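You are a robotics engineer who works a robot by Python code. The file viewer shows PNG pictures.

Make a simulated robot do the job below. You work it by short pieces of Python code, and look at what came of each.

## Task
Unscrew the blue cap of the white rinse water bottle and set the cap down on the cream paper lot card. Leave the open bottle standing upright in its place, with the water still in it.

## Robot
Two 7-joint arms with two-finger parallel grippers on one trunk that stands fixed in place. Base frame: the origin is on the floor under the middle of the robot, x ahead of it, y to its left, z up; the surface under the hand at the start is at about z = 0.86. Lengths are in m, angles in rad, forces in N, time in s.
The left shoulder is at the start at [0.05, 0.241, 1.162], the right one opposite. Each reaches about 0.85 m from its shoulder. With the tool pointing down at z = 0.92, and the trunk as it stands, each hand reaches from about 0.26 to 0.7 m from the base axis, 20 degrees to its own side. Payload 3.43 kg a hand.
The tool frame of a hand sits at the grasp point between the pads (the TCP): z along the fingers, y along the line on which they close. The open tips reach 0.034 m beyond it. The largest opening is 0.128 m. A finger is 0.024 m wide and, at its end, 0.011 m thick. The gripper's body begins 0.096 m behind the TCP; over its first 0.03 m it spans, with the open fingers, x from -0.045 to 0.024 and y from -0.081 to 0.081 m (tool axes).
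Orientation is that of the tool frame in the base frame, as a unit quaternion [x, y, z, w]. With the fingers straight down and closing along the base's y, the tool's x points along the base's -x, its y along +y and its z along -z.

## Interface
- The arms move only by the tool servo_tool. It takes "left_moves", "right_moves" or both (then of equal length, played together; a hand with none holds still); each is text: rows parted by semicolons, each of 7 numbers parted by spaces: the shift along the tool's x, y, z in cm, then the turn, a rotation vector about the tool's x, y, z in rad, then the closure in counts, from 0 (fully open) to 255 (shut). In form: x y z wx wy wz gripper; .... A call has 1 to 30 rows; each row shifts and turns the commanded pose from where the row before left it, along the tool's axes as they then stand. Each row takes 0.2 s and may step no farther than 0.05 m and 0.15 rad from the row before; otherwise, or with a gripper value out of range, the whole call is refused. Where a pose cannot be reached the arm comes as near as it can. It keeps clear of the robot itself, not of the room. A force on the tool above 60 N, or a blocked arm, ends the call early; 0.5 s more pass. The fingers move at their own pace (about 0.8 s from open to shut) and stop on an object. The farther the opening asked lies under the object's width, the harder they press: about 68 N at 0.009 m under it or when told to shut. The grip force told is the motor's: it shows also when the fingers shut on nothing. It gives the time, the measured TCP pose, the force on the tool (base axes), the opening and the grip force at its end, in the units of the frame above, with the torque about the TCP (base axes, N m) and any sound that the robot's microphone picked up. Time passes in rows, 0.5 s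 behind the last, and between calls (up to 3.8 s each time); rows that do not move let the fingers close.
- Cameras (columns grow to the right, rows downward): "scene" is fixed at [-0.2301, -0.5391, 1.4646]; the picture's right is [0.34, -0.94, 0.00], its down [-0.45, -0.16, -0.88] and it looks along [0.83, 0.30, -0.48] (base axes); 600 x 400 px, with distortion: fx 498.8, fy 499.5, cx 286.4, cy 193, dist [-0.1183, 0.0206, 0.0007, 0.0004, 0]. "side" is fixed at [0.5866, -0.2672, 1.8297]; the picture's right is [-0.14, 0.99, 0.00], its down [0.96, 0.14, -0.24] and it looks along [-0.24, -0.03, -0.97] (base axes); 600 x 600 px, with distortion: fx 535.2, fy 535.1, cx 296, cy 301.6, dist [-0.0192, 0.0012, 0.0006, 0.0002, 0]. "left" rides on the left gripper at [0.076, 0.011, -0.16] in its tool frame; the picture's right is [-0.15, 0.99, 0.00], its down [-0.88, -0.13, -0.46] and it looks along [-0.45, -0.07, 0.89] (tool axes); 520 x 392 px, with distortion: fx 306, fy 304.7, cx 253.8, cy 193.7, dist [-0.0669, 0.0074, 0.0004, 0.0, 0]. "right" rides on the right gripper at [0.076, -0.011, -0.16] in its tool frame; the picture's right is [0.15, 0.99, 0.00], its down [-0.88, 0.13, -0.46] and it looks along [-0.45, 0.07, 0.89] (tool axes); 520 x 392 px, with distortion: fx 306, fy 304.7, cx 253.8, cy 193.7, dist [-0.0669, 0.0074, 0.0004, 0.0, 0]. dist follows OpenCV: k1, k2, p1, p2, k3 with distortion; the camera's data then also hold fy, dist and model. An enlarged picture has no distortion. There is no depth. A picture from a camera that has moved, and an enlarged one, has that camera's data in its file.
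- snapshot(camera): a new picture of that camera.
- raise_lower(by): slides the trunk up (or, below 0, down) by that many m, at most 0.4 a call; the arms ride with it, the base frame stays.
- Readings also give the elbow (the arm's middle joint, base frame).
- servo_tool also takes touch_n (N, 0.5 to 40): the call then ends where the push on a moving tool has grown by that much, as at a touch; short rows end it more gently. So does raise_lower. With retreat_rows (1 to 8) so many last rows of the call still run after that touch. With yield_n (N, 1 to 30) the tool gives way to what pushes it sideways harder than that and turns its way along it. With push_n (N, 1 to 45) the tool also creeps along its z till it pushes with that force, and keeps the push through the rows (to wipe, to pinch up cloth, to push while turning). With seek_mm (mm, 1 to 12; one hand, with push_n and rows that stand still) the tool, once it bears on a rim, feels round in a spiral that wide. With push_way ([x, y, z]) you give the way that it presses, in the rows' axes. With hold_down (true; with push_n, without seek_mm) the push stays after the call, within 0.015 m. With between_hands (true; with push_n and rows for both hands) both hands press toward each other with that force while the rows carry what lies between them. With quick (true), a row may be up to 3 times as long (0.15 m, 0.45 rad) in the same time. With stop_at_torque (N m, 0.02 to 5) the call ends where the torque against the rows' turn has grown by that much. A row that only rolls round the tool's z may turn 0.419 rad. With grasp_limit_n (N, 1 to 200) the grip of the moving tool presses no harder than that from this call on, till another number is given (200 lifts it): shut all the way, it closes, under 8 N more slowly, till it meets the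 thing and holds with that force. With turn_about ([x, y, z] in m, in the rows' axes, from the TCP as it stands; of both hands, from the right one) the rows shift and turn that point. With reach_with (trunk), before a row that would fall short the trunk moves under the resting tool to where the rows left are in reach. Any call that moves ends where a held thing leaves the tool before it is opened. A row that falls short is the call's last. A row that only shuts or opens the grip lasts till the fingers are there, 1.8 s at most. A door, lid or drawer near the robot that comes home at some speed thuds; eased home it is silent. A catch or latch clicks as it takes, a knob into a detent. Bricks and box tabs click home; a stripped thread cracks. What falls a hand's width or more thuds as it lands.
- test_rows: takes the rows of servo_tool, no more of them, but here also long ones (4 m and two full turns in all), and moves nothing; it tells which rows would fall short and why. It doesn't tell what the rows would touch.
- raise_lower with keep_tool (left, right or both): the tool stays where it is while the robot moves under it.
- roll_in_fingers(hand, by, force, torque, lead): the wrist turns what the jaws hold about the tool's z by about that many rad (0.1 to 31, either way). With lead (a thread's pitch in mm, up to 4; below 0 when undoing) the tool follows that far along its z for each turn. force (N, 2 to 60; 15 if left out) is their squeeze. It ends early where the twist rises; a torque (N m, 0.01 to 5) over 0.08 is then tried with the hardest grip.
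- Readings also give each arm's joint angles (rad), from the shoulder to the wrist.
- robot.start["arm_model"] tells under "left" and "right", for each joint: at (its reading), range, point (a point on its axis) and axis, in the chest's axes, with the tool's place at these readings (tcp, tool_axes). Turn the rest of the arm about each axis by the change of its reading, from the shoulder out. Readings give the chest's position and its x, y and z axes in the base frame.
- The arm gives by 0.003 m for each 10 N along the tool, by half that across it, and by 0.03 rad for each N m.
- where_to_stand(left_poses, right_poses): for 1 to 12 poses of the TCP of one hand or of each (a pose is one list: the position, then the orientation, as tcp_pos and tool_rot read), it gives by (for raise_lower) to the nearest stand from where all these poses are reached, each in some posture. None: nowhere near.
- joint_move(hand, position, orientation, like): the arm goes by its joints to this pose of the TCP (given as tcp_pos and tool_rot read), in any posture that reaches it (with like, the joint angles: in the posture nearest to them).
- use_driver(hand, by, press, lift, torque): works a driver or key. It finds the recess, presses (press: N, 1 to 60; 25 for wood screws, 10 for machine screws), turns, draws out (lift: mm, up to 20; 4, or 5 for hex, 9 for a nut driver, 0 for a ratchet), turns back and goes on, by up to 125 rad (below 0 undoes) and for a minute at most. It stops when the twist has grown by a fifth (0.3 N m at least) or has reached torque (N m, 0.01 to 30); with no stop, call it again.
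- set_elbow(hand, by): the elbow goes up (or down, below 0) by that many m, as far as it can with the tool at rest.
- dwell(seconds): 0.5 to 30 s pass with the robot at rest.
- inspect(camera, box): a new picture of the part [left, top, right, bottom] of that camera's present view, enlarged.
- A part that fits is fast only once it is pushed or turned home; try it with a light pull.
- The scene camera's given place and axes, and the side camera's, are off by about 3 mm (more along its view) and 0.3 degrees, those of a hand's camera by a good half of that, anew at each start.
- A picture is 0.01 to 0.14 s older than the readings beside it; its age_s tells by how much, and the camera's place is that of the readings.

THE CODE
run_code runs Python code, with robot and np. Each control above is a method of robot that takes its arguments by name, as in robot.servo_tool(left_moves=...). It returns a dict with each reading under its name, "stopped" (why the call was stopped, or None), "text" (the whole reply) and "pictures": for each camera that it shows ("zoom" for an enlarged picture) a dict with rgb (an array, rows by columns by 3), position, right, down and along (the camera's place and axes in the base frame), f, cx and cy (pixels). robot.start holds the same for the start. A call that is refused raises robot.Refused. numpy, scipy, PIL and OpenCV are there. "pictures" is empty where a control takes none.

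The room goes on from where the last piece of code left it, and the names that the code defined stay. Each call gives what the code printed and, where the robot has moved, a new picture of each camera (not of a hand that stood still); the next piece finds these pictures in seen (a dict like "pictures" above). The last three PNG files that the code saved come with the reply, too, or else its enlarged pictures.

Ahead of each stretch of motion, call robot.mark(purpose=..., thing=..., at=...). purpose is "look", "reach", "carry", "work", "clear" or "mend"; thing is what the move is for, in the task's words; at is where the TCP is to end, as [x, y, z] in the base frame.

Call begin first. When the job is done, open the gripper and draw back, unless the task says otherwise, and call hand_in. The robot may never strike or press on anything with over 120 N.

Request:
begin()

```text
The code runs in /workdir/runs/start0.
clock: 0.0
left_tcp_pos: [0.3711, -0.033, 1.235]
left_tool_rot: [0.0, 1.0, 0.0, 0.0]
left_ft_force: [0.1, -0.4, -0.5]
left_moment: [-0.03, -0.03, -0.01]
left_grip_width: 0.1279
left_grip_force: 0.0
left_joint angles: [2.234, 0.04, -1.417, 1.22, 2.169, -1.925, 1.344]
left_elbow: [0.2952, 0.2343, 1.3539]
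right_tcp_pos: [0.3521, -0.4976, 1.2611]
right_tool_rot: [0.001, 1.0, -0.001, 0.001]
right_ft_force: [0.1, -0.2, -0.5]
right_moment: [0.02, 0.0, 0.0]
right_grip_width: 0.1279
right_grip_force: 0.1
right_joint angles: [2.239, -0.073, 1.316, 1.246, 0.974, 2.011, 1.742]
right_elbow: [0.2909, -0.2391, 1.358]
trunk travel left (down, up): [-0.333, 0.068]
chest position: [-0.0004, -0.0005, 1.1599]
chest axes: [[1.0, 0.0, 0.0], [0.0, 1.0, 0.0], [0.0, 0.0, 1.0]]
at 0 s; pictures: scene, right, left, side
```

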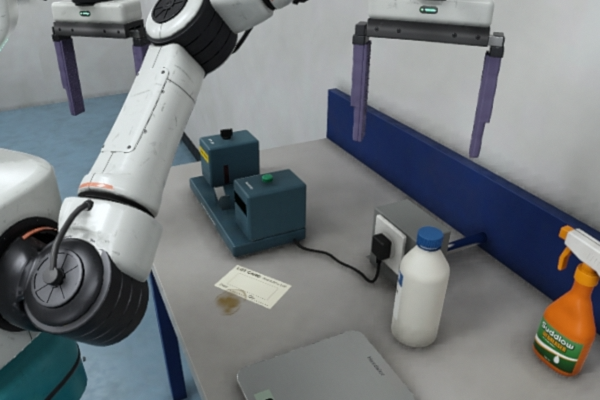

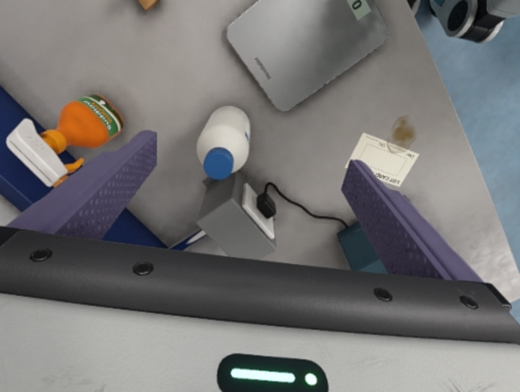

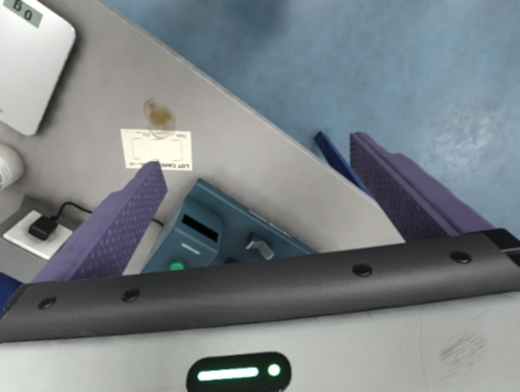

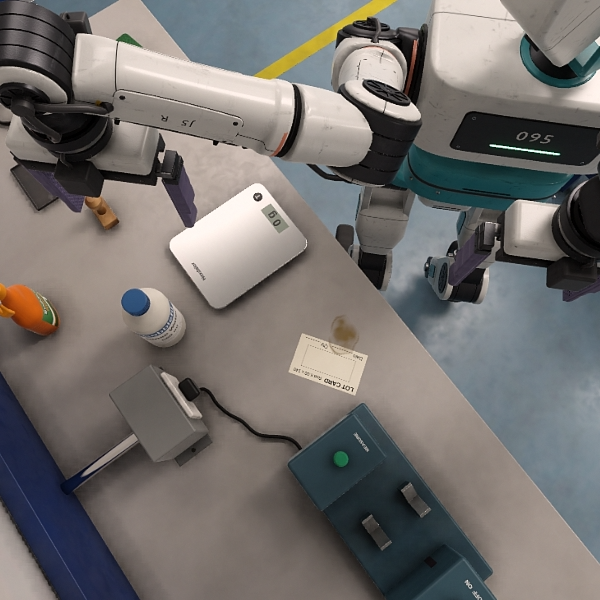

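```python
import pprint
s=robot.start
print(s.keys())
pprint.pprint(s['arm_model'])
for k,p in s['pictures'].items():
    print(k,{a:(b if a!='rgb' else b.shape) for a,b in p.items()})
from PIL import Image
def sv(p,n): Image.fromarray(np.asarray(p['rgb']).astype('uint8')).save(n)
z1=robot.inspect(camera='scene',box=[350,210,490,360])['pictures']['zoom']
z2=robot.inspect(camera='side',box=[95,260,215,380])['pictures']['zoom']
z3=robot.inspect(camera='right',box=[170,90,290,210])['pictures']['zoom']
for i,z in enumerate([z1,z2,z3]):
    sv(z,f'z{i}.png'); print({a:(b if a!='rgb' else b.shape) for a,b in z.items()})
```

```text
dict_keys(['stopped', 'text', 'clock', 'left_tcp_pos', 'left_tool_rot', 'left_ft_force', 'left_moment', 'left_grip_width', 'left_grip_force', 'left_joint angles', 'left_elbow', 'right_tcp_pos', 'right_tool_rot', 'right_ft_force', 'right_moment', 'right_grip_width', 'right_grip_force', 'right_joint angles', 'right_elbow', 'trunk travel left (down, up)', 'chest position', 'chest axes', 'pictures', 'arm_model'])
{'left': {'at': [2.23489,
                 0.03997,
                 -1.41756,
                 1.21999,
                 2.16979,
                 -1.92545,
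                 1.34373],
          'axis': [[0.0, -1.0, 0.0],
                   [-0.6163, 0.0, 0.7875],
                   [-0.7869, -0.0399, -0.6158],
                   [0.6139, -0.1525, -0.7745],
                   [-0.2112, 0.9136, -0.3474],
                   [-0.9743, -0.2253, 0.0],
                   [-0.0001, 0.0001, 1.0]],
          'point': [[0.05, 0.1767, 0.0],
                    [0.05, 0.2411, 0.0],
                    [0.1232, 0.2449, 0.0573],
                    [0.2927, 0.2338, 0.1938],
                    [0.3282, 0.1536, 0.2377],
                    [0.3712, -0.0328, 0.3086],
                    [0.3712, -0.0328, 0.2536]],
          'range': [[-1.15192, 2.96706],
                    [-0.40143, 2.56563],
                    [-2.56563, 2.56563],
                    [0.03491, 2.51327],
                    [-2.86234, 2.86234],
                    [-2.00713, 2.00713],
                    [-3.00197, 3.00197]],
          'slides': [False, False, False, False, False, False, False],
          'tcp': [0.3713, -0.0328, 0.0726],
          'tool_axes': [[-1.0, -0.0001, -0.0001],
                        [-0.0001, 1.0, -0.0001],
                        [0.0001, -0.0001, -1.0]]},
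 'right': {'at': [2.23961,
                  -0.07418,
                  1.31528,
                  1.24686,
                  0.97354,
                  2.00992,
                  1.74149],
           'axis': [[0.0, -1.0, 0.0],
                    [0.6201, 0.0, -0.7846],
                    [0.7824, 0.074, 0.6184],
                    [0.6146, -0.2521, -0.7475],
                    [0.1537, -0.8911, 0.4269],
                    [0.9854, 0.1701, 0.0004],
                    [0.0008, -0.0018, -1.0]],
           'point': [[0.05, -0.1768, 0.0],
                     [0.05, -0.2412, 0.0],
                     [0.1228, -0.2343, 0.0575],
                     [0.2905, -0.2375, 0.1965],
                     [0.3208, -0.3155, 0.2477],
                     [0.3521, -0.4973, 0.3348],
                     [0.3521, -0.4974, 0.2798]],
           'range': [[-1.15192, 2.96706],
                     [-0.40143, 2.56563],
                     [-2.56563, 2.56563],
                     [0.03491, 2.51327],
                     [-2.86234, 2.86234],
                     [-2.00713, 2.00713],
                     [-3.00197, 3.00197]],
           'slides': [False, False, False, False, False, False, False],
           'tcp': [0.3523, -0.4977, 0.0988],
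           'tool_axes': [[-1.0, -0.0003, -0.0008],
                         [-0.0003, 1.0, -0.0018],
                         [0.0008, -0.0018, -1.0]]}}
scene {'position': array([-0.2301, -0.5391,  1.4646]), 'right': array([ 0.3439, -0.939 ,  0.    ]), 'down': array([-0.4468, -0.1636, -0.8795]), 'along': array([ 0.8259,  0.3025, -0.4758]), 'f': 498.8, 'cx': 286.4, 'cy': 193.0, 'fy': 499.5, 'dist': array([-0.1183,  0.0206,  0.0007,  0.0004,  0.    ]), 'model': 'radial', 'age_s': 0.03, 'rgb': (400, 600, 3)}
right {'position': array([ 0.2762, -0.5087,  1.419 ]), 'right': array([-0.1461,  0.9893, -0.0035]), 'down': array([0.8796, 0.1315, 0.4572]), 'along': array([ 0.4528,  0.0637, -0.8894]), 'f': 306.0, 'cx': 253.8, 'cy': 193.7, 'fy': 304.7, 'dist': array([-0.0669,  0.0074,  0.0004,  0.    ,  0.    ]), 'model': 'radial', 'age_s': 0.02, 'rgb': (392, 520, 3)}
left {'position': array([ 0.2946, -0.0215,  1.3933]), 'right': array([ 0.1474,  0.989 , -0.0012]), 'down': array([ 0.8806, -0.1307,  0.4555]), 'along': array([ 0.4504, -0.0683, -0.8903]), 'f': 306.0, 'cx': 253.8, 'cy': 193.7, 'fy': 304.7, 'dist': array([-0.0669,  0.0074,  0.0004,  0.    ,  0.    ]), 'model': 'radial', 'age_s': 0.027, 'rgb': (392, 520, 3)}
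side {'position': array([ 0.5866, -0.2672,  1.8297]), 'right': array([-0.1449,  0.9895,  0.    ]), 'down': array([ 0.9603,  0.1406, -0.2411]), 'along': array([-0.2385, -0.0349, -0.9705]), 'f': 535.2, 'cx': 296.0, 'cy': 301.6, 'fy': 535.1, 'dist': array([-0.0192,  0.0012,  0.0006,  0.0002,  0.    ]), 'model': 'radial', 'age_s': 0.044, 'rgb': (600, 600, 3)}
{'position': array([-0.2301, -0.5391,  1.4646]), 'right': array([ 0.3439, -0.939 ,  0.    ]), 'down': array([-0.4468, -0.1636, -0.8795]), 'along': array([ 0.8259,  0.3025, -0.4758]), 'f': 1271.6, 'cx': -49.6, 'cy': -43.5, 'age_s': 0.03, 'rgb': (396, 600, 3)}
{'position': array([ 0.5866, -0.2672,  1.8297]), 'right': array([-0.1449,  0.9895,  0.    ]), 'down': array([ 0.9603,  0.1406, -0.2411]), 'along': array([-0.2385, -0.0349, -0.9705]), 'f': 2662.6, 'cx': 1002.9, 'cy': 208.4, 'age_s': 0.044, 'rgb': (600, 600, 3)}
{'position': array([ 0.2762, -0.5087,  1.419 ]), 'right': array([-0.1461,  0.9893, -0.0035]), 'down': array([0.8796, 0.1315, 0.4572]), 'along': array([ 0.4528,  0.0637, -0.8894]), 'f': 982.8, 'cx': 337.7, 'cy': 338.8, 'age_s': 0.02, 'rgb': (392, 520, 3)}
at 0 s; pictures: z0.png, z1.png, z2.png
```

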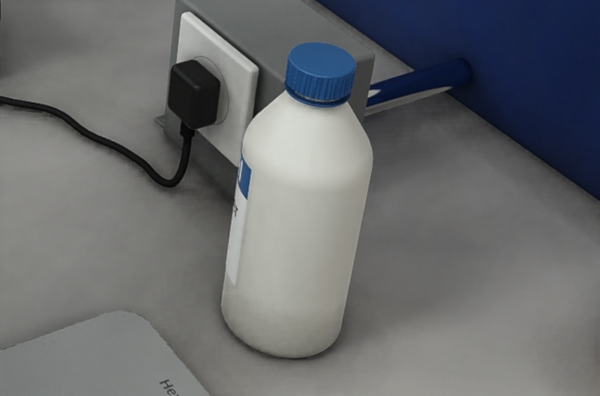

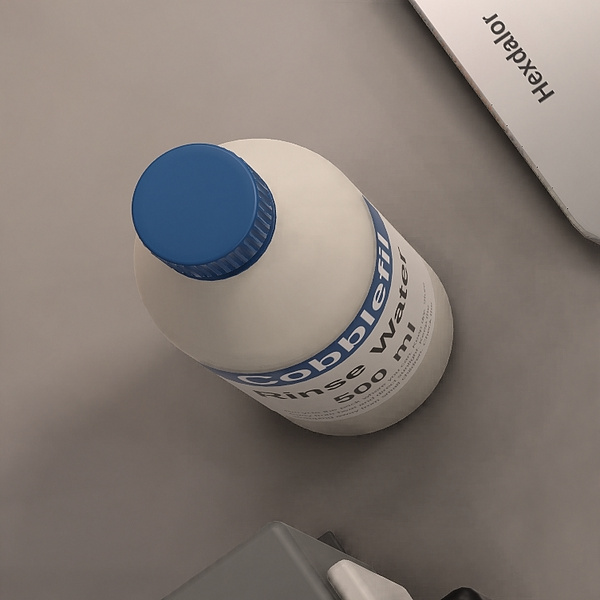

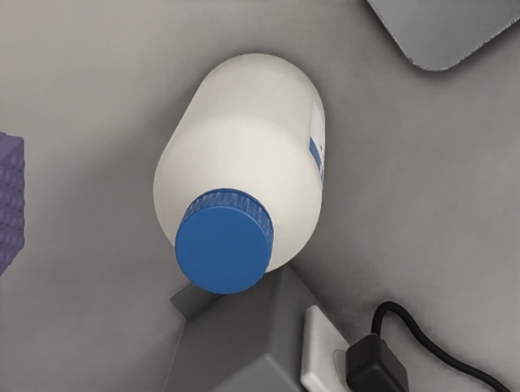

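```python
import cv2
from scipy.spatial.transform import Rotation as R
def ray(p,u,v):
    fy=p.get('fy',p['f'])
    if 'dist' in p and p['dist'] is not None:
        K=np.array([[p['f'],0,p['cx']],[0,fy,p['cy']],[0,0,1]])
        x,y=cv2.undistortPoints(np.array([[[u,v]]],float),K,np.array(p['dist'],float))[0,0]
    else: x,y=(u-p['cx'])/p['f'],(v-p['cy'])/fy
    d=np.array(p['along'])+x*np.array(p['right'])+y*np.array(p['down'])
    return np.array(p['position']),d/np.linalg.norm(d)
def tri(*rs):
    A=np.zeros((3,3));b=np.zeros(3)
    for o,d in rs:
        M=np.eye(3)-np.outer(d,d);A+=M;b+=M@o
    x=np.linalg.solve(A,b)
    return x,[round(float(np.linalg.norm(np.cross(x-o,d))),4) for o,d in rs]
def onz(p,u,v,z):
    o,d=ray(p,u,v);return o+d*(z-o[2])/d[2]
def proj(p,X):
    X=np.atleast_2d(X)-np.array(p['position'])
    c=np.stack([X@p['right'],X@p['down'],X@p['along']],1)
    x=c[:,0]/c[:,2];y=c[:,1]/c[:,2]
    if p.get('dist') is not None:
        k1,k2,p1,p2,k3=p['dist'];r2=x*x+y*y;k=1+k1*r2+k2*r2*r2
        x,y=x*k+2*p1*x*y+p2*(r2+2*x*x),y*k+p1*(r2+2*y*y)+2*p2*x*y
    return np.stack([p['cx']+p['f']*x,p['cy']+p.get('fy',p['f'])*y],1)
np.set_printoptions(precision=4,suppress=True)
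P=s['pictures']
print('cap top',tri(ray(z1,322,59),ray(z2,193.5,204),ray(z3,223,249)))
cs=[(303,334),(368,355),(355,395),(289,372)]
cc=[(235,264),(215,285),(269,308),(291,286)]
for c in cs: print(onz(P['side'],*c,0.86))
for c in cc: print(onz(P['scene'],*c,0.86))
for c in [(121,129),(191,131),(192,170),(126,168)]: print(onz(P['left'],*c,0.86))
z4=robot.inspect(camera='scene',box=[195,250,315,330])['pictures']['zoom']
z5=robot.inspect(camera='side',box=[270,305,390,425])['pictures']['zoom']
z6=robot.inspect(camera='left',box=[100,95,220,185])['pictures']['zoom']
for i,z in enumerate([z4,z5,z6]): sv(z,f'z{i}.png')
```

```text
cap top (array([ 0.4291, -0.5318,  1.0593]), [0.0037, 0.0028, 0.0027])
[ 0.4072 -0.2804  0.86  ]
[ 0.4285 -0.1577  0.86  ]
[ 0.5035 -0.1726  0.86  ]
[ 0.4799 -0.2956  0.86  ]
[ 0.5006 -0.1607  0.86  ]
[ 0.4263 -0.1534  0.86  ]
[ 0.4019 -0.2743  0.86  ]
[ 0.4741 -0.2905  0.86  ]
[ 0.4    -0.2785  0.86  ]
[ 0.4234 -0.1545  0.86  ]
[ 0.4973 -0.1704  0.86  ]
[ 0.4742 -0.2944  0.86  ]
at 0 s; pictures: z0.png, z1.png, z2.png
```

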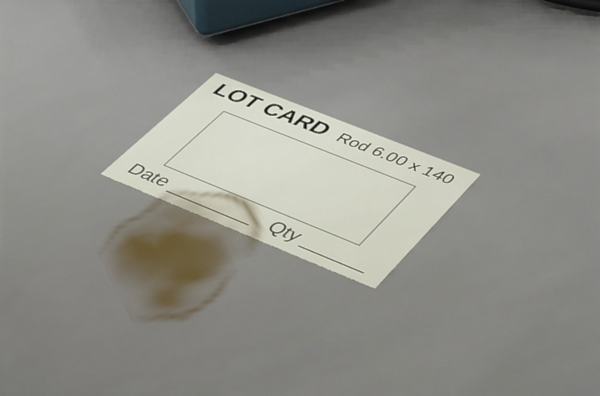

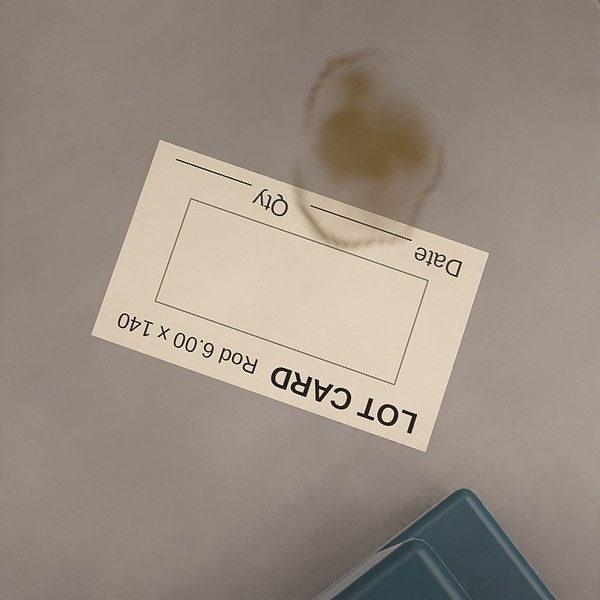

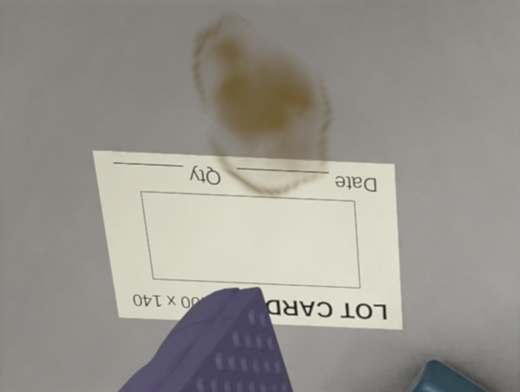

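```python
z7=robot.inspect(camera='right',box=[330,110,450,200])['pictures']['zoom'];sv(z7,'z0.png')
A=[(376,289),(101,175),(216,73),(480,174)]
B=[(159,140),(489,253),(426,452),(91,335)]
C=[(92,150),(395,164),(403,330),(119,317)]
for a,b,c in zip(A,B,C):
    print(tri(ray(z4,*a),ray(z5,*b),ray(z6,*c)), tri(ray(z5,*b),ray(z6,*c))[0], tri(ray(z4,*a),ray(z6,*c))[0])
z8=robot.inspect(camera='side',box=[0,130,320,450])['pictures']['zoom'];sv(z8,'z1.png')
z9=robot.inspect(camera='scene',box=[300,160,600,400])['pictures']['zoom'];sv(z9,'z2.png')
```

```text
(array([ 0.4023, -0.2802,  0.858 ]), [0.0034, 0.004, 0.0023]) [ 0.4027 -0.2839  0.8497] [ 0.399  -0.2785  0.8617]
(array([ 0.4265, -0.155 ,  0.8578]), [0.0036, 0.0037, 0.0019]) [ 0.4274 -0.1573  0.8496] [ 0.4231 -0.1542  0.8618]
(array([ 0.5012, -0.1696,  0.8585]), [0.0036, 0.0037, 0.0022]) [ 0.5028 -0.1719  0.8508] [ 0.4969 -0.1687  0.8629]
(array([ 0.477 , -0.2944,  0.8584]), [0.0036, 0.0041, 0.0026]) [ 0.4782 -0.2982  0.85  ] [ 0.4728 -0.2925  0.8626]
at 0 s; pictures: z0.png, z1.png, z2.png
```

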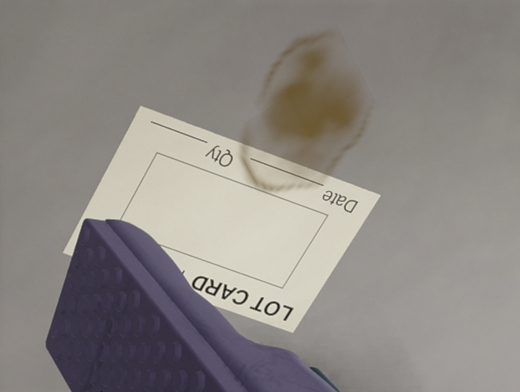

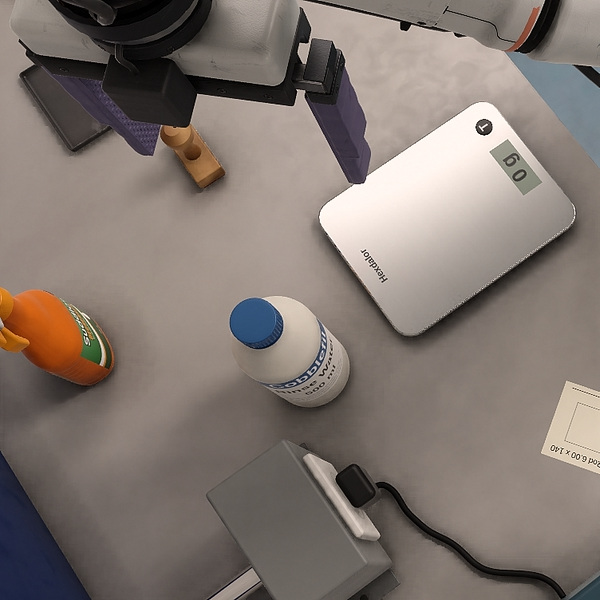

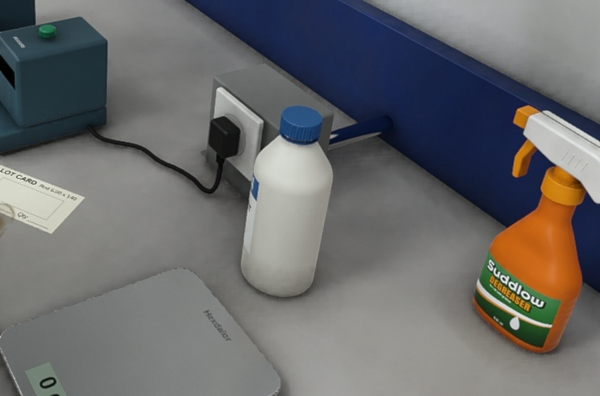

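```python
from scipy.optimize import least_squares
AM=s['arm_model']
def fk(h,q,cz=1.16,all=False):
    m=AM[h];Rm=np.eye(3);t=np.zeros(3);pts=[]
    for i in range(7):
        a=np.array(m['axis'][i]);a=a/np.linalg.norm(a);p=np.array(m['point'][i])
        pts.append(Rm@p+t+[0,0,cz+0.0023])
        Ri=R.from_rotvec(a*(q[i]-m['at'][i])).as_matrix()
        t=Rm@(p-Ri@p)+t;Rm=Rm@Ri
    pos=Rm@np.array(m['tcp'])+t+[0,0,cz+0.0023];Ro=Rm@np.array(m['tool_axes']).T
    return (pos,Ro,np.array(pts)) if all else (pos,Ro)
def ik(h,pos,Ro,q0,cz=1.16,mar=0.03,w=1e-3):
    rg=np.array(AM[h]['range']);lo=rg[:,0]+mar;hi=rg[:,1]-mar
    q0=np.clip(q0,lo+1e-4,hi-1e-4)
    def f(q):
        p,r=fk(h,q,cz)
        return np.r_[p-pos,0.3*R.from_matrix(r@Ro.T).as_rotvec(),w*(q-q0)]
    r=least_squares(f,q0,bounds=(lo,hi))
    return r.x,np.linalg.norm(r.fun[:3]),np.linalg.norm(r.fun[3:6])/0.3
Rd=R.from_quat([0,1,0,0]).as_matrix()
ql=np.array(s['left_joint angles']);qr=np.array(s['right_joint angles'])
for xy in [(0.451,-0.224),(0.452,-0.20),(0.447,-0.187),(0.44,-0.17)]:
    for lean in [0,0.1,0.2,0.3,0.4]:
        d=np.array([0.35,-0.94,0]);ax=np.cross([0,0,-1],d);ax/=np.linalg.norm(ax)
        Ro=R.from_rotvec(ax*lean).as_matrix()@Rd
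        pos=np.array([*xy,0.895])
        q,e1,e2=ik('left',pos,Ro,ql)
        w=robot.where_to_stand(left_poses=[[*pos,*R.from_matrix(Ro).as_quat()]])
        print(xy,lean,q,round(e1,4),round(e2,3),w['text'][:200])
```

```text
(0.451, -0.224) 0 [ 1.4894 -0.3714 -1.571   0.919   1.4869 -1.4606  1.2917] 0.0337 0.088 by: None
(0.451, -0.224) 0.1 [ 1.484  -0.3714 -1.5711  0.9193  1.4765 -1.3973  1.2928] 0.0193 0.05 by: None
(0.451, -0.224) 0.2 [ 1.4765 -0.3714 -1.5721  0.9193  1.4644 -1.3321  1.2942] 0.0048 0.012 by: None
(0.451, -0.224) 0.3 [ 1.62   -0.3243 -1.799   1.0283  1.7    -1.0896  1.3447] 0.0 0.0 by: None
(0.451, -0.224) 0.4 [ 1.6023 -0.2391 -1.7861  1.1662  1.6065 -0.9858  1.4223] 0.0 0.0 by: 0.0
(0.452, -0.2) 0 [ 1.4917 -0.3714 -1.5712  0.8919  1.4923 -1.4945  1.2645] 0.02 0.052 by: None
(0.452, -0.2) 0.1 [ 1.4881 -0.3714 -1.572   0.8903  1.4871 -1.4307  1.2633] 0.0055 0.014 by: None
(0.452, -0.2) 0.2 [ 1.6345 -0.325  -1.8042  0.9983  1.7435 -1.1927  1.3041] 0.0 0.0 by: None
(0.452, -0.2) 0.3 [ 1.6245 -0.235  -1.7902  1.1453  1.6676 -1.0857  1.3771] 0.0 0.0 by: 0.0
(0.452, -0.2) 0.4 [ 1.6002 -0.1542 -1.7744  1.2682  1.5709 -0.99    1.4458] 0.0 0.0 by: 0.0
(0.447, -0.187) 0 [ 1.4918 -0.3714 -1.5714  0.8917  1.494  -1.5168  1.2642] 0.0114 0.03 by: None
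(0.447, -0.187) 0.1 [ 1.6431 -0.3659 -1.8163  0.9311  1.7841 -1.2958  1.2706] 0.0 0.0 by: None
(0.447, -0.187) 0.2 [ 1.6424 -0.2696 -1.8006  1.0928  1.723  -1.1849  1.3451] 0.0 0.0 by: 0.0
(0.447, -0.187) 0.3 [ 1.628  -0.1841 -1.7856  1.2274  1.6423 -1.0838  1.4129] 0.0 0.0 by: 0.0
(0.447, -0.187) 0.4 [ 1.5989 -0.1058 -1.7675  1.3421  1.5411 -0.9944  1.4776] 0.0 0.0 by: 0.0
(0.44, -0.17) 0 [ 1.5247 -0.3714 -1.6258  0.8942  1.5613 -1.5139  1.2672] 0.0001 0.0 by: None
(0.44, -0.17) 0.1 [ 1.6567 -0.2903 -1.8119  1.0639  1.7635 -1.2814  1.3275] 0.0 0.0 by: 0.0
(0.44, -0.17) 0.2 [ 1.6499 -0.2015 -1.7958  1.2063  1.6957 -1.178   1.3938] 0.0 0.0 by: 0.0
(0.44, -0.17) 0.3 [ 1.63   -0.1202 -1.7791  1.3285  1.6093 -1.0843  1.4561] 0.0 0.0 by: 0.0
(0.44, -0.17) 0.4 [ 1.5947 -0.044  -1.7577  1.4344  1.5031 -1.003   1.5156] 0.0 0.0 by: 0.0
at 0 s; pictures: scene, side
```

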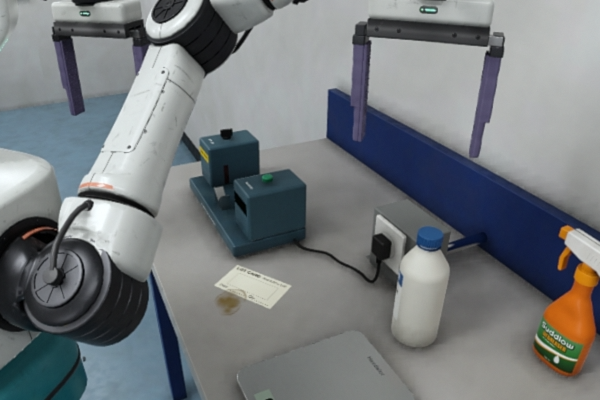

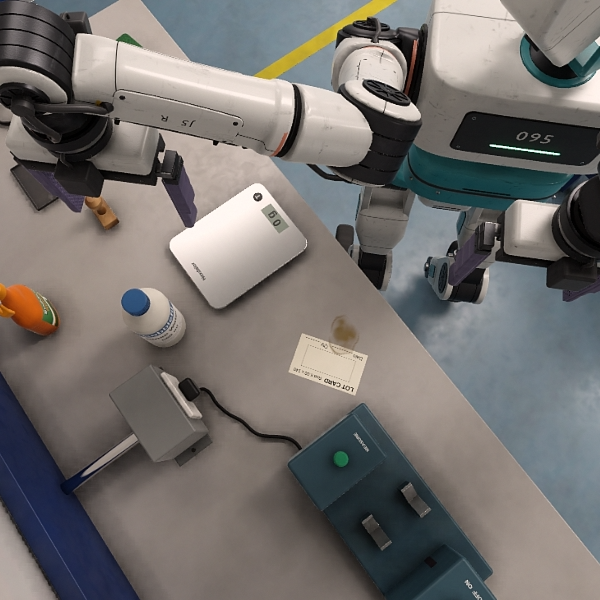

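```python
print('table edge',[onz(P['side'],*c,0.86) for c in [(140,0),(270,160),(380,296),(470,405),(598,565)]])
print('scale',[onz(z8,*c,0.88) for c in [(318,212),(408,338),(578,215),(485,100)]])
print('stamp',onz(z8,200,165,0.87),onz(z8,175,135,0.93))
print('spray base',onz(z9,515,325,0.86),onz(z8,85,345,0.87))
print('socket top', tri(ray(z8,283,440),ray(z3,268,356)), tri(ray(z8,207,494),ray(z9,334,111)))
print('device base',[onz(P['side'],*c,0.885) for c in [(361,404),(288,463),(492,570)]])
print('dev button',tri(ray(P['side'],340,459),ray(P['scene'],267,177),ray(P['left'],177,266)))
print('dev top',[onz(P['side'],*c,0.97) for c in [(353,415),(288,465),(325,510),(385,462)]])
# overlay a bottle model
def circ(c,r,z,n=60):
    a=np.linspace(0,2*np.pi,n);return np.stack([c[0]+r*np.cos(a),c[1]+r*np.sin(a),np.full(n,z)],1)
def overlay(p,curves,name,sc=2):
    im=cv2.resize(np.asarray(p['rgb']).astype('uint8'),None,fx=sc,fy=sc,interpolation=cv2.INTER_CUBIC)
    for c in curves:
        for u in proj(p,c): cv2.circle(im,tuple(np.round((u+0.5)*sc-0.5).astype(int).tolist()),1,(255,0,0),-1)
    Image.fromarray(im).save(name)
for i,(z,uv) in enumerate([(z1,(322,59)),(z2,(193.5,204)),(z3,(223,249))]):
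    c=onz(z,*uv,1.061);print(c)
    overlay(z,[circ(c,0.0195,1.061),circ(c,0.0195,1.042),circ(c,0.038,0.995),circ(c,0.038,0.867)],f'z{i}.png')
```

```text
table edge [array([-0.2768, -0.7394,  0.86  ]), array([ 0.0667, -0.3959,  0.86  ]), array([ 0.3148, -0.148 ,  0.86  ]), array([0.4915, 0.0329, 0.86  ]), array([0.7253, 0.2653, 0.86  ])]
scale [array([ 0.2745, -0.5552,  0.88  ]), array([ 0.39  , -0.4416,  0.88  ]), array([ 0.2396, -0.2947,  0.88  ]), array([ 0.1282, -0.4081,  0.88  ])]
stamp [ 0.2384 -0.6893  0.87  ] [ 0.233  -0.6943  0.93  ]
spray base [ 0.435  -0.7616  0.86  ] [ 0.4411 -0.7578  0.87  ]
socket top (array([ 0.514 , -0.5115,  0.9819]), [0.0008, 0.0008]) (array([ 0.568 , -0.5613,  0.9894]), [0.002, 0.002])
device base [array([ 0.5195, -0.1629,  0.885 ]), array([ 0.6352, -0.2738,  0.885 ]), array([0.7533, 0.0794, 0.885 ])]
dev button (array([ 0.6081, -0.1944,  1.0081]), [0.0053, 0.0051, 0.0047])
dev top [array([ 0.5443, -0.1827,  0.97  ]), array([ 0.6338, -0.2728,  0.97  ]), array([ 0.6903, -0.2077,  0.97  ]), array([ 0.6078, -0.1253,  0.97  ])]
[ 0.4272 -0.5281  1.061 ]
[ 0.4313 -0.5334  1.061 ]
[ 0.426  -0.5332  1.061 ]
at 0 s; pictures: z0.png, z1.png, z2.png
```

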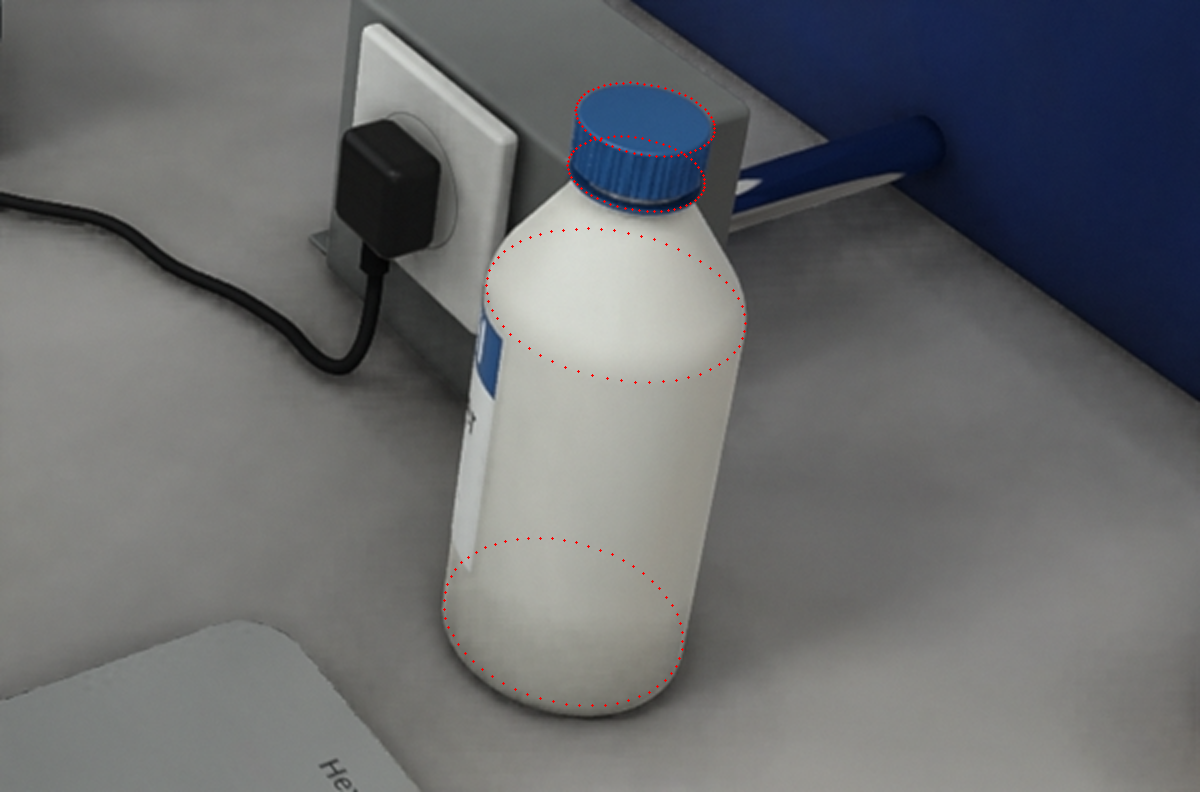

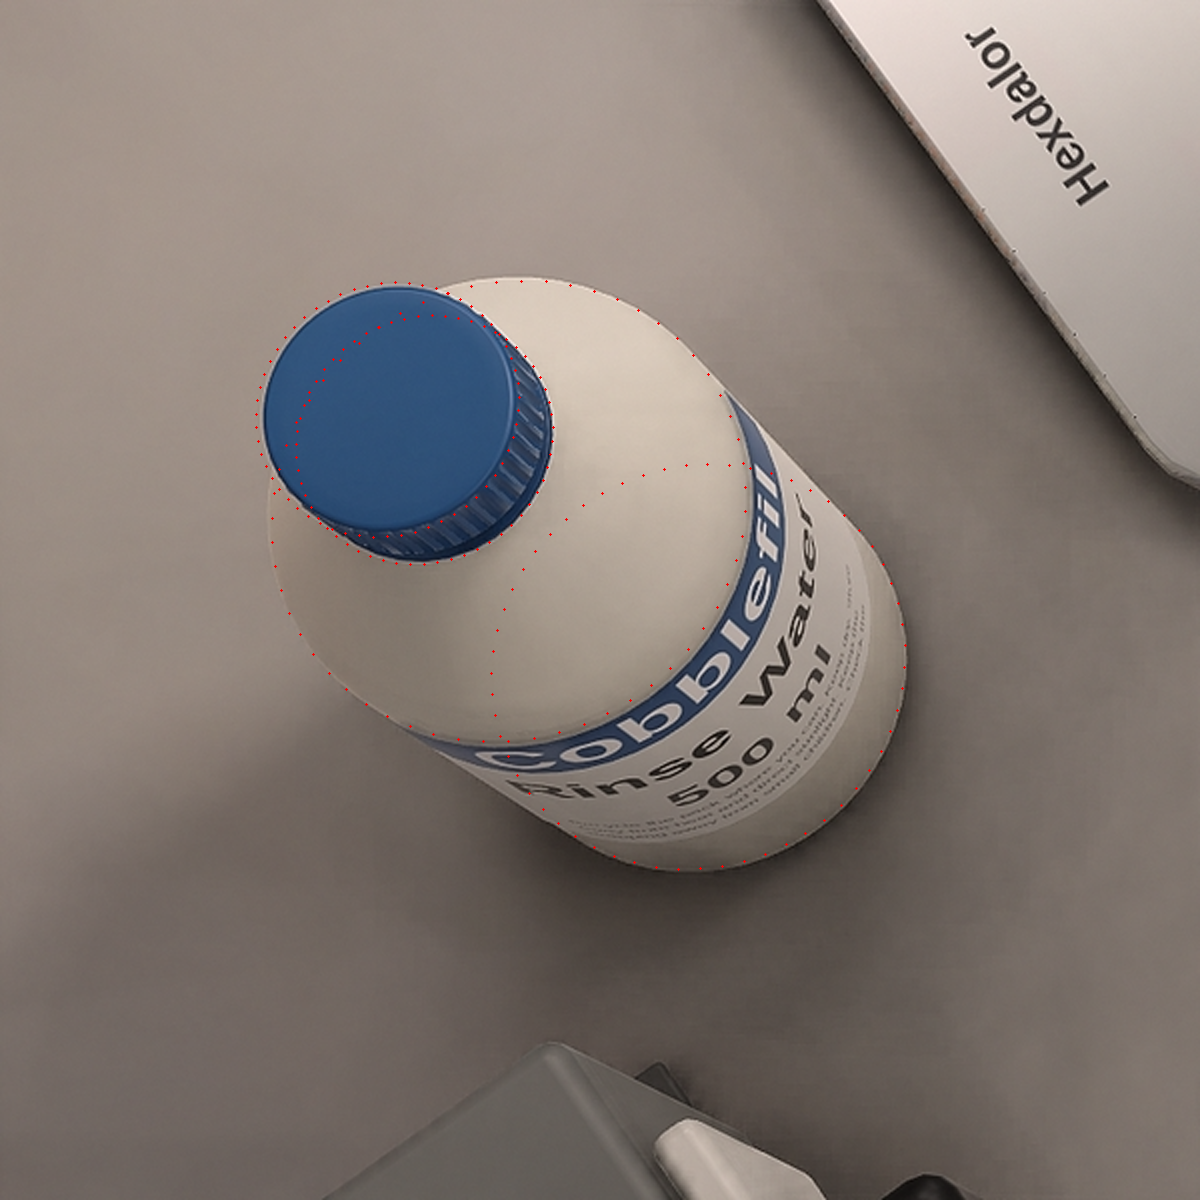

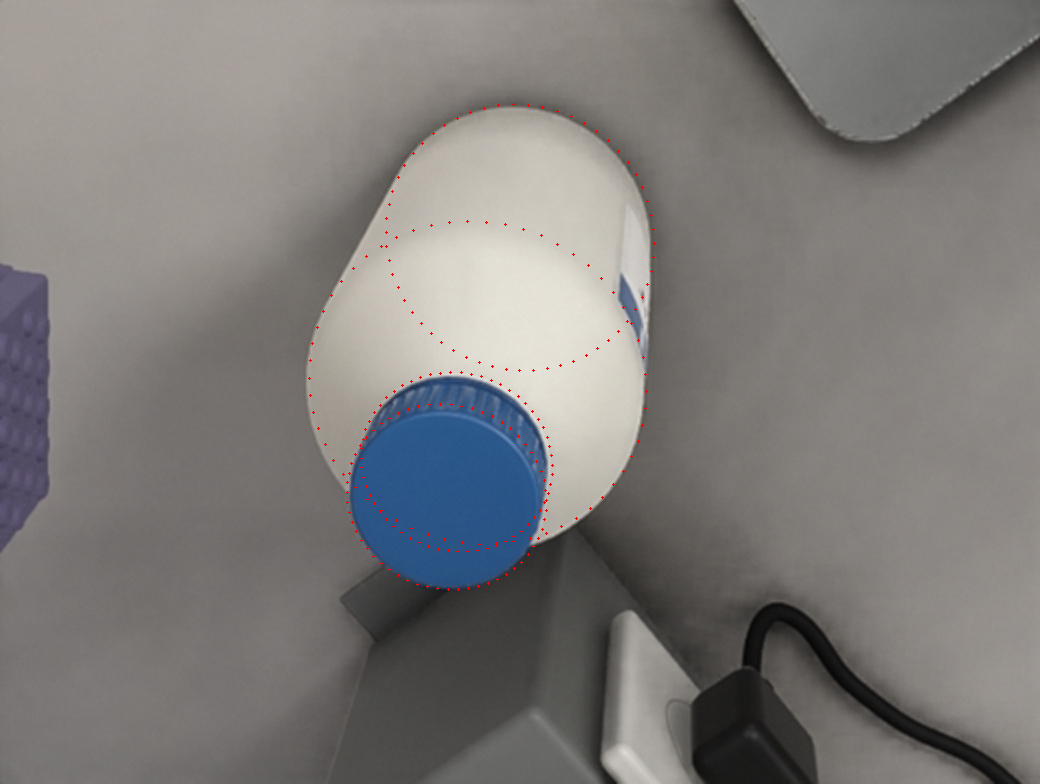

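```python
def side(psi,tilt,up):
    psi,tilt=np.radians([psi,tilt])
    z=np.array([np.cos(psi)*np.cos(tilt),np.sin(psi)*np.cos(tilt),-np.sin(tilt)])
    y=np.array([-np.sin(psi),np.cos(psi),0])*(-1 if up else 1)
    return np.stack([np.cross(y,z),y,z],1)
B0=np.array([0.427,-0.532,0.965])
rng=np.random.default_rng(0)
def sols(h,pos,Ro,n=25,cz=1.16):
    rg=np.array(AM[h]['range']);out=[]
    for i in range(n):
        q,e1,e2=ik(h,pos,Ro,rng.uniform(rg[:,0],rg[:,1]),cz,w=1e-4)
        if e1<1e-3 and e2<5e-3: out.append(q)
    return sorted(out,key=lambda q:q[2])
for nm,pos,Ro in [('grasp',B0,side(-10,30,False)),('work',np.array([0.40,-0.11,0.995]),side(55,30,False))]:
    print(nm)
    for q in sols('right',pos,Ro): print(np.round(q,2),np.round(fk('right',q,all=True)[2][3],3))
def rows_from(p0,R0,poses,g):
    out=[];p,Rm=np.array(p0),R0
    for i,(pn,Rn) in enumerate(poses):
        d=Rm.T@(pn-p)*100;w=R.from_matrix(Rm.T@Rn).as_rotvec()
        gi=g[i] if hasattr(g,'__len__') else g
        out.append(' '.join(f'{v:.4f}' for v in d)+' '+' '.join(f'{v:.5f}' for v in w)+f' {int(round(gi))}')
        p,Rm=pn,Rn
    return '; '.join(out)
def pose(r,h): return np.array(r[h+'_tcp_pos']),R.from_quat(r[h+'_tool_rot']).as_matrix()
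def slerp(R0,R1,t): return R0@R.from_rotvec(t*R.from_matrix(R0.T@R1).as_rotvec()).as_matrix()
def line(p0,R0,p1,R1,n,ease=0.0):
    ts=np.arange(1,n+1)/n;ts=(1-ease)*ts+ease*(3*ts**2-2*ts**3)
    return [(p0+(p1-p0)*t,slerp(R0,R1,t)) for t in ts]
p0,R0=pose(s,'right');Rg=side(-10,30,False);pre=B0-0.10*Rg[:,2]
path=line(p0,R0,pre,Rg,12)+line(pre,Rg,B0,Rg,3)+line(B0+[0,0,.03],Rg,np.array([0.40,-0.11,0.995]),side(55,30,False),14)
t=robot.test_rows(right_moves=rows_from(p0,R0,path,0));print({k:v for k,v in t.items() if k!='pictures'})
q=qr.copy()
for p,Rm in path:
    q,e1,e2=ik('right',p,Rm,q);print(np.round(q,2),np.round(fk('right',q,all=True)[2][3],3),round(e1,4),round(e2,3))
```

```text
grasp
[ 1.66  2.02 -1.92  2.17  0.66 -0.46  0.86] [-0.067 -0.528  1.145]
[ 1.56  2.01 -1.86  2.17 -2.54  0.44 -2.2 ] [-0.064 -0.53   1.157]
[ 1.52  2.   -1.82  2.17 -2.57  0.42 -2.16] [-0.062 -0.531  1.164]
[ 1.47  2.   -1.79  2.17  0.55 -0.41  1.02] [-0.06  -0.531  1.168]
[ 1.44  1.99 -1.78  2.17 -2.61  0.41 -2.09] [-0.059 -0.532  1.172]
[ 1.11  1.98 -1.54  2.17  0.27 -0.35  1.4 ] [-0.044 -0.533  1.21 ]
[ 1.09  1.98 -1.53  2.17  0.26 -0.35  1.42] [-0.043 -0.533  1.212]
[-0.6   0.78  0.82  2.17 -2.24  0.91 -2.97] [-0.056 -0.47   0.982]
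[-0.19  0.47  0.83  2.17 -2.32  1.27  2.97] [ 0.013 -0.396  0.895]
[-0.19  0.47  0.83  2.17 -2.32  1.27  2.97] [ 0.013 -0.396  0.895]
[-0.19  0.47  0.83  2.17  0.83 -1.27 -0.17] [ 0.013 -0.396  0.895]
[-0.18  0.47  0.84  2.17  0.82 -1.28 -0.18] [ 0.015 -0.394  0.894]
[-1.12  1.04  1.01  2.17 -2.33  0.59 -2.57] [-0.074 -0.517  1.091]
[ 0.42  0.05  1.09  2.17  0.49 -1.73 -0.75] [ 0.184 -0.275  0.884]
[ 0.65 -0.05  1.23  2.17 -2.83  1.83  2.15] [ 0.242 -0.245  0.918]
[2.01 0.13 2.12 2.17 2.43 1.49 0.76] [ 0.331 -0.297  1.282]
[2.3  0.33 2.25 2.17 2.3  1.24 0.5 ] [ 0.274 -0.356  1.344]
[ 2.41  0.42  2.29  2.17 -0.87 -1.13 -2.75] [ 0.244 -0.382  1.36 ]
[ 2.92  0.81  2.31  2.17  2.28  0.68 -0.08] [ 0.107 -0.475  1.359]
[ 2.66  0.62  2.33  2.17 -0.9  -0.89 -2.97] [ 0.175 -0.433  1.372]
work
[ 2.24  1.2  -2.54  2.46 -2.57  0.24 -2.16] [ 0.157 -0.526  1.227]
[ 2.    1.28 -2.26  2.46  0.86 -0.32  0.65] [ 0.148 -0.534  1.194]
[ 1.33  1.34 -1.53  2.46  1.06 -0.47  0.37] [ 0.137 -0.539  1.142]
[ 1.27  1.34 -1.48  2.46  1.06 -0.48  0.36] [ 0.136 -0.539  1.138]
[ 1.17  1.34 -1.37  2.46  1.08 -0.5   0.34] [ 0.135 -0.538  1.131]
[ 0.69  1.27 -0.84  2.46 -2.01  0.63 -2.92] [ 0.127 -0.533  1.09 ]
[ 0.15  0.59 -0.07  2.46 -2.02  1.33  2.97] [ 0.107 -0.412  0.909]
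[ 0.15  0.59 -0.07  2.46 -2.02  1.33  2.97] [ 0.107 -0.412  0.909]
[ 0.15  0.59 -0.07  2.46 -2.02  1.33  2.97] [ 0.107 -0.412  0.909]
[ 0.15  0.59 -0.07  2.46 -2.02  1.33  2.97] [ 0.107 -0.412  0.909]
[-0.56  2.54  0.08  2.46 -1.09 -0.52  2.91] [ 0.204 -0.416  1.368]
[ 0.21 -0.16  0.23  2.46 -2.31  1.98  2.54] [ 0.132 -0.196  0.866]
[-0.62  2.25  0.23  2.46 -0.75 -0.28  2.45] [ 0.182 -0.479  1.313]
[-0.8   2.    0.49  2.46 -2.83  0.21 -1.87] [ 0.162 -0.519  1.246]
[-0.82  1.99  0.52  2.46  0.38 -0.21  1.2 ] [ 0.161 -0.52   1.242]
[-0.91  1.94  0.62  2.46 -2.55  0.24 -2.18] [ 0.156 -0.526  1.225]
[-1.01  1.9   0.74  2.46  0.75 -0.28  0.78] [ 0.152 -0.531  1.209]
{'stopped': None, 'text': "right hand would fall short: row 27, 28, 29 (row 27: the arm would meet the robot's body; short by 0.026 m and 0.07 rad; another posture of the arm reaches the last pose; with reach_with the robot looks for a place from which the rows are in reach)", 'right hand would fall short': "row 27, 28, 29 (row 27: the arm would meet the robot's body; short by 0.026 m and 0.07 rad; another posture of the arm reaches the last pose; with reach_with the robot looks for a place from which the rows are in reach)"}
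[ 2.23 -0.12  1.33  1.4   1.02  1.92  1.7 ] [ 0.292 -0.223  1.357] 0.0 0.0
[ 2.22 -0.15  1.34  1.54  1.09  1.84  1.65] [ 0.293 -0.213  1.353] 0.0 0.0
[ 2.21 -0.18  1.35  1.68  1.16  1.77  1.59] [ 0.294 -0.205  1.351] 0.0 0.0
[ 2.21 -0.2   1.37  1.8   1.24  1.7   1.53] [ 0.295 -0.2    1.348] 0.0 0.0
[ 2.2  -0.2   1.4   1.92  1.33  1.65  1.45] [ 0.296 -0.198  1.347] 0.0 0.0
[ 2.2  -0.2   1.44  2.03  1.43  1.6   1.37] [ 0.297 -0.199  1.345] 0.0 0.0
[ 2.2  -0.18  1.48  2.12  1.54  1.57  1.27] [ 0.299 -0.205  1.344] 0.0 0.0
[ 2.19 -0.15  1.54  2.21  1.66  1.55  1.16] [ 0.301 -0.215  1.343] 0.0 0.0
[ 2.18 -0.1   1.6   2.29  1.79  1.56  1.04] [ 0.304 -0.232  1.34 ] 0.0 0.0
[ 2.17 -0.02  1.68  2.35  1.93  1.58  0.91] [ 0.307 -0.254  1.336] 0.0 0.0
[2.15 0.07 1.78 2.38 2.06 1.63 0.78] [ 0.309 -0.281  1.328] 0.0 0.0
[2.13 0.17 1.88 2.4  2.18 1.7  0.65] [ 0.31  -0.314  1.316] 0.0 0.0
[2.1  0.16 1.98 2.33 2.27 1.62 0.68] [ 0.316 -0.308  1.308] 0.0 0.0
[2.07 0.15 2.06 2.26 2.35 1.55 0.71] [ 0.322 -0.304  1.299] 0.0 0.0
[2.03 0.14 2.13 2.17 2.42 1.47 0.74] [ 0.328 -0.301  1.288] 0.0 0.0
[2.1  0.06 2.08 2.25 2.32 1.52 0.74] [ 0.321 -0.278  1.31 ] 0.0 0.0
[2.1  0.03 2.09 2.29 2.28 1.57 0.69] [ 0.321 -0.268  1.311] 0.0 0.0
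[ 2.11 -0.01  2.11  2.33  2.25  1.62  0.64] [ 0.322 -0.256  1.312] 0.0 0.0
[ 2.11 -0.05  2.13  2.37  2.22  1.66  0.59] [ 0.322 -0.243  1.313] 0.0 0.0
[ 2.11 -0.09  2.15  2.41  2.19  1.7   0.55] [ 0.321 -0.229  1.313] 0.0 0.0
[ 2.12 -0.14  2.18  2.44  2.17  1.72  0.51] [ 0.32  -0.213  1.314] 0.0 0.0
[ 2.13 -0.2   2.21  2.46  2.15  1.74  0.48] [ 0.317 -0.196  1.314] 0.0 0.0
[ 2.14 -0.26  2.25  2.48  2.14  1.76  0.46] [ 0.313 -0.177  1.315] 0.0002 0.001
[ 2.14 -0.32  2.29  2.48  2.13  1.77  0.45] [ 0.309 -0.158  1.313] 0.003 0.007
[ 2.17 -0.37  2.35  2.48  2.11  1.76  0.44] [ 0.301 -0.142  1.316] 0.0047 0.011
[ 2.26 -0.37  2.46  2.48  2.08  1.67  0.39] [ 0.287 -0.14   1.336] 0.005 0.012
[ 2.3  -0.37  2.54  2.48  2.05  1.64  0.35] [ 0.279 -0.139  1.346] 0.0074 0.015
[ 2.29 -0.37  2.54  2.45  1.98  1.68  0.32] [ 0.282 -0.139  1.342] 0.0241 0.04
[ 2.27 -0.37  2.54  2.4   1.92  1.71  0.31] [ 0.285 -0.139  1.338] 0.0424 0.065
at 0 s; pictures: scene, side
```

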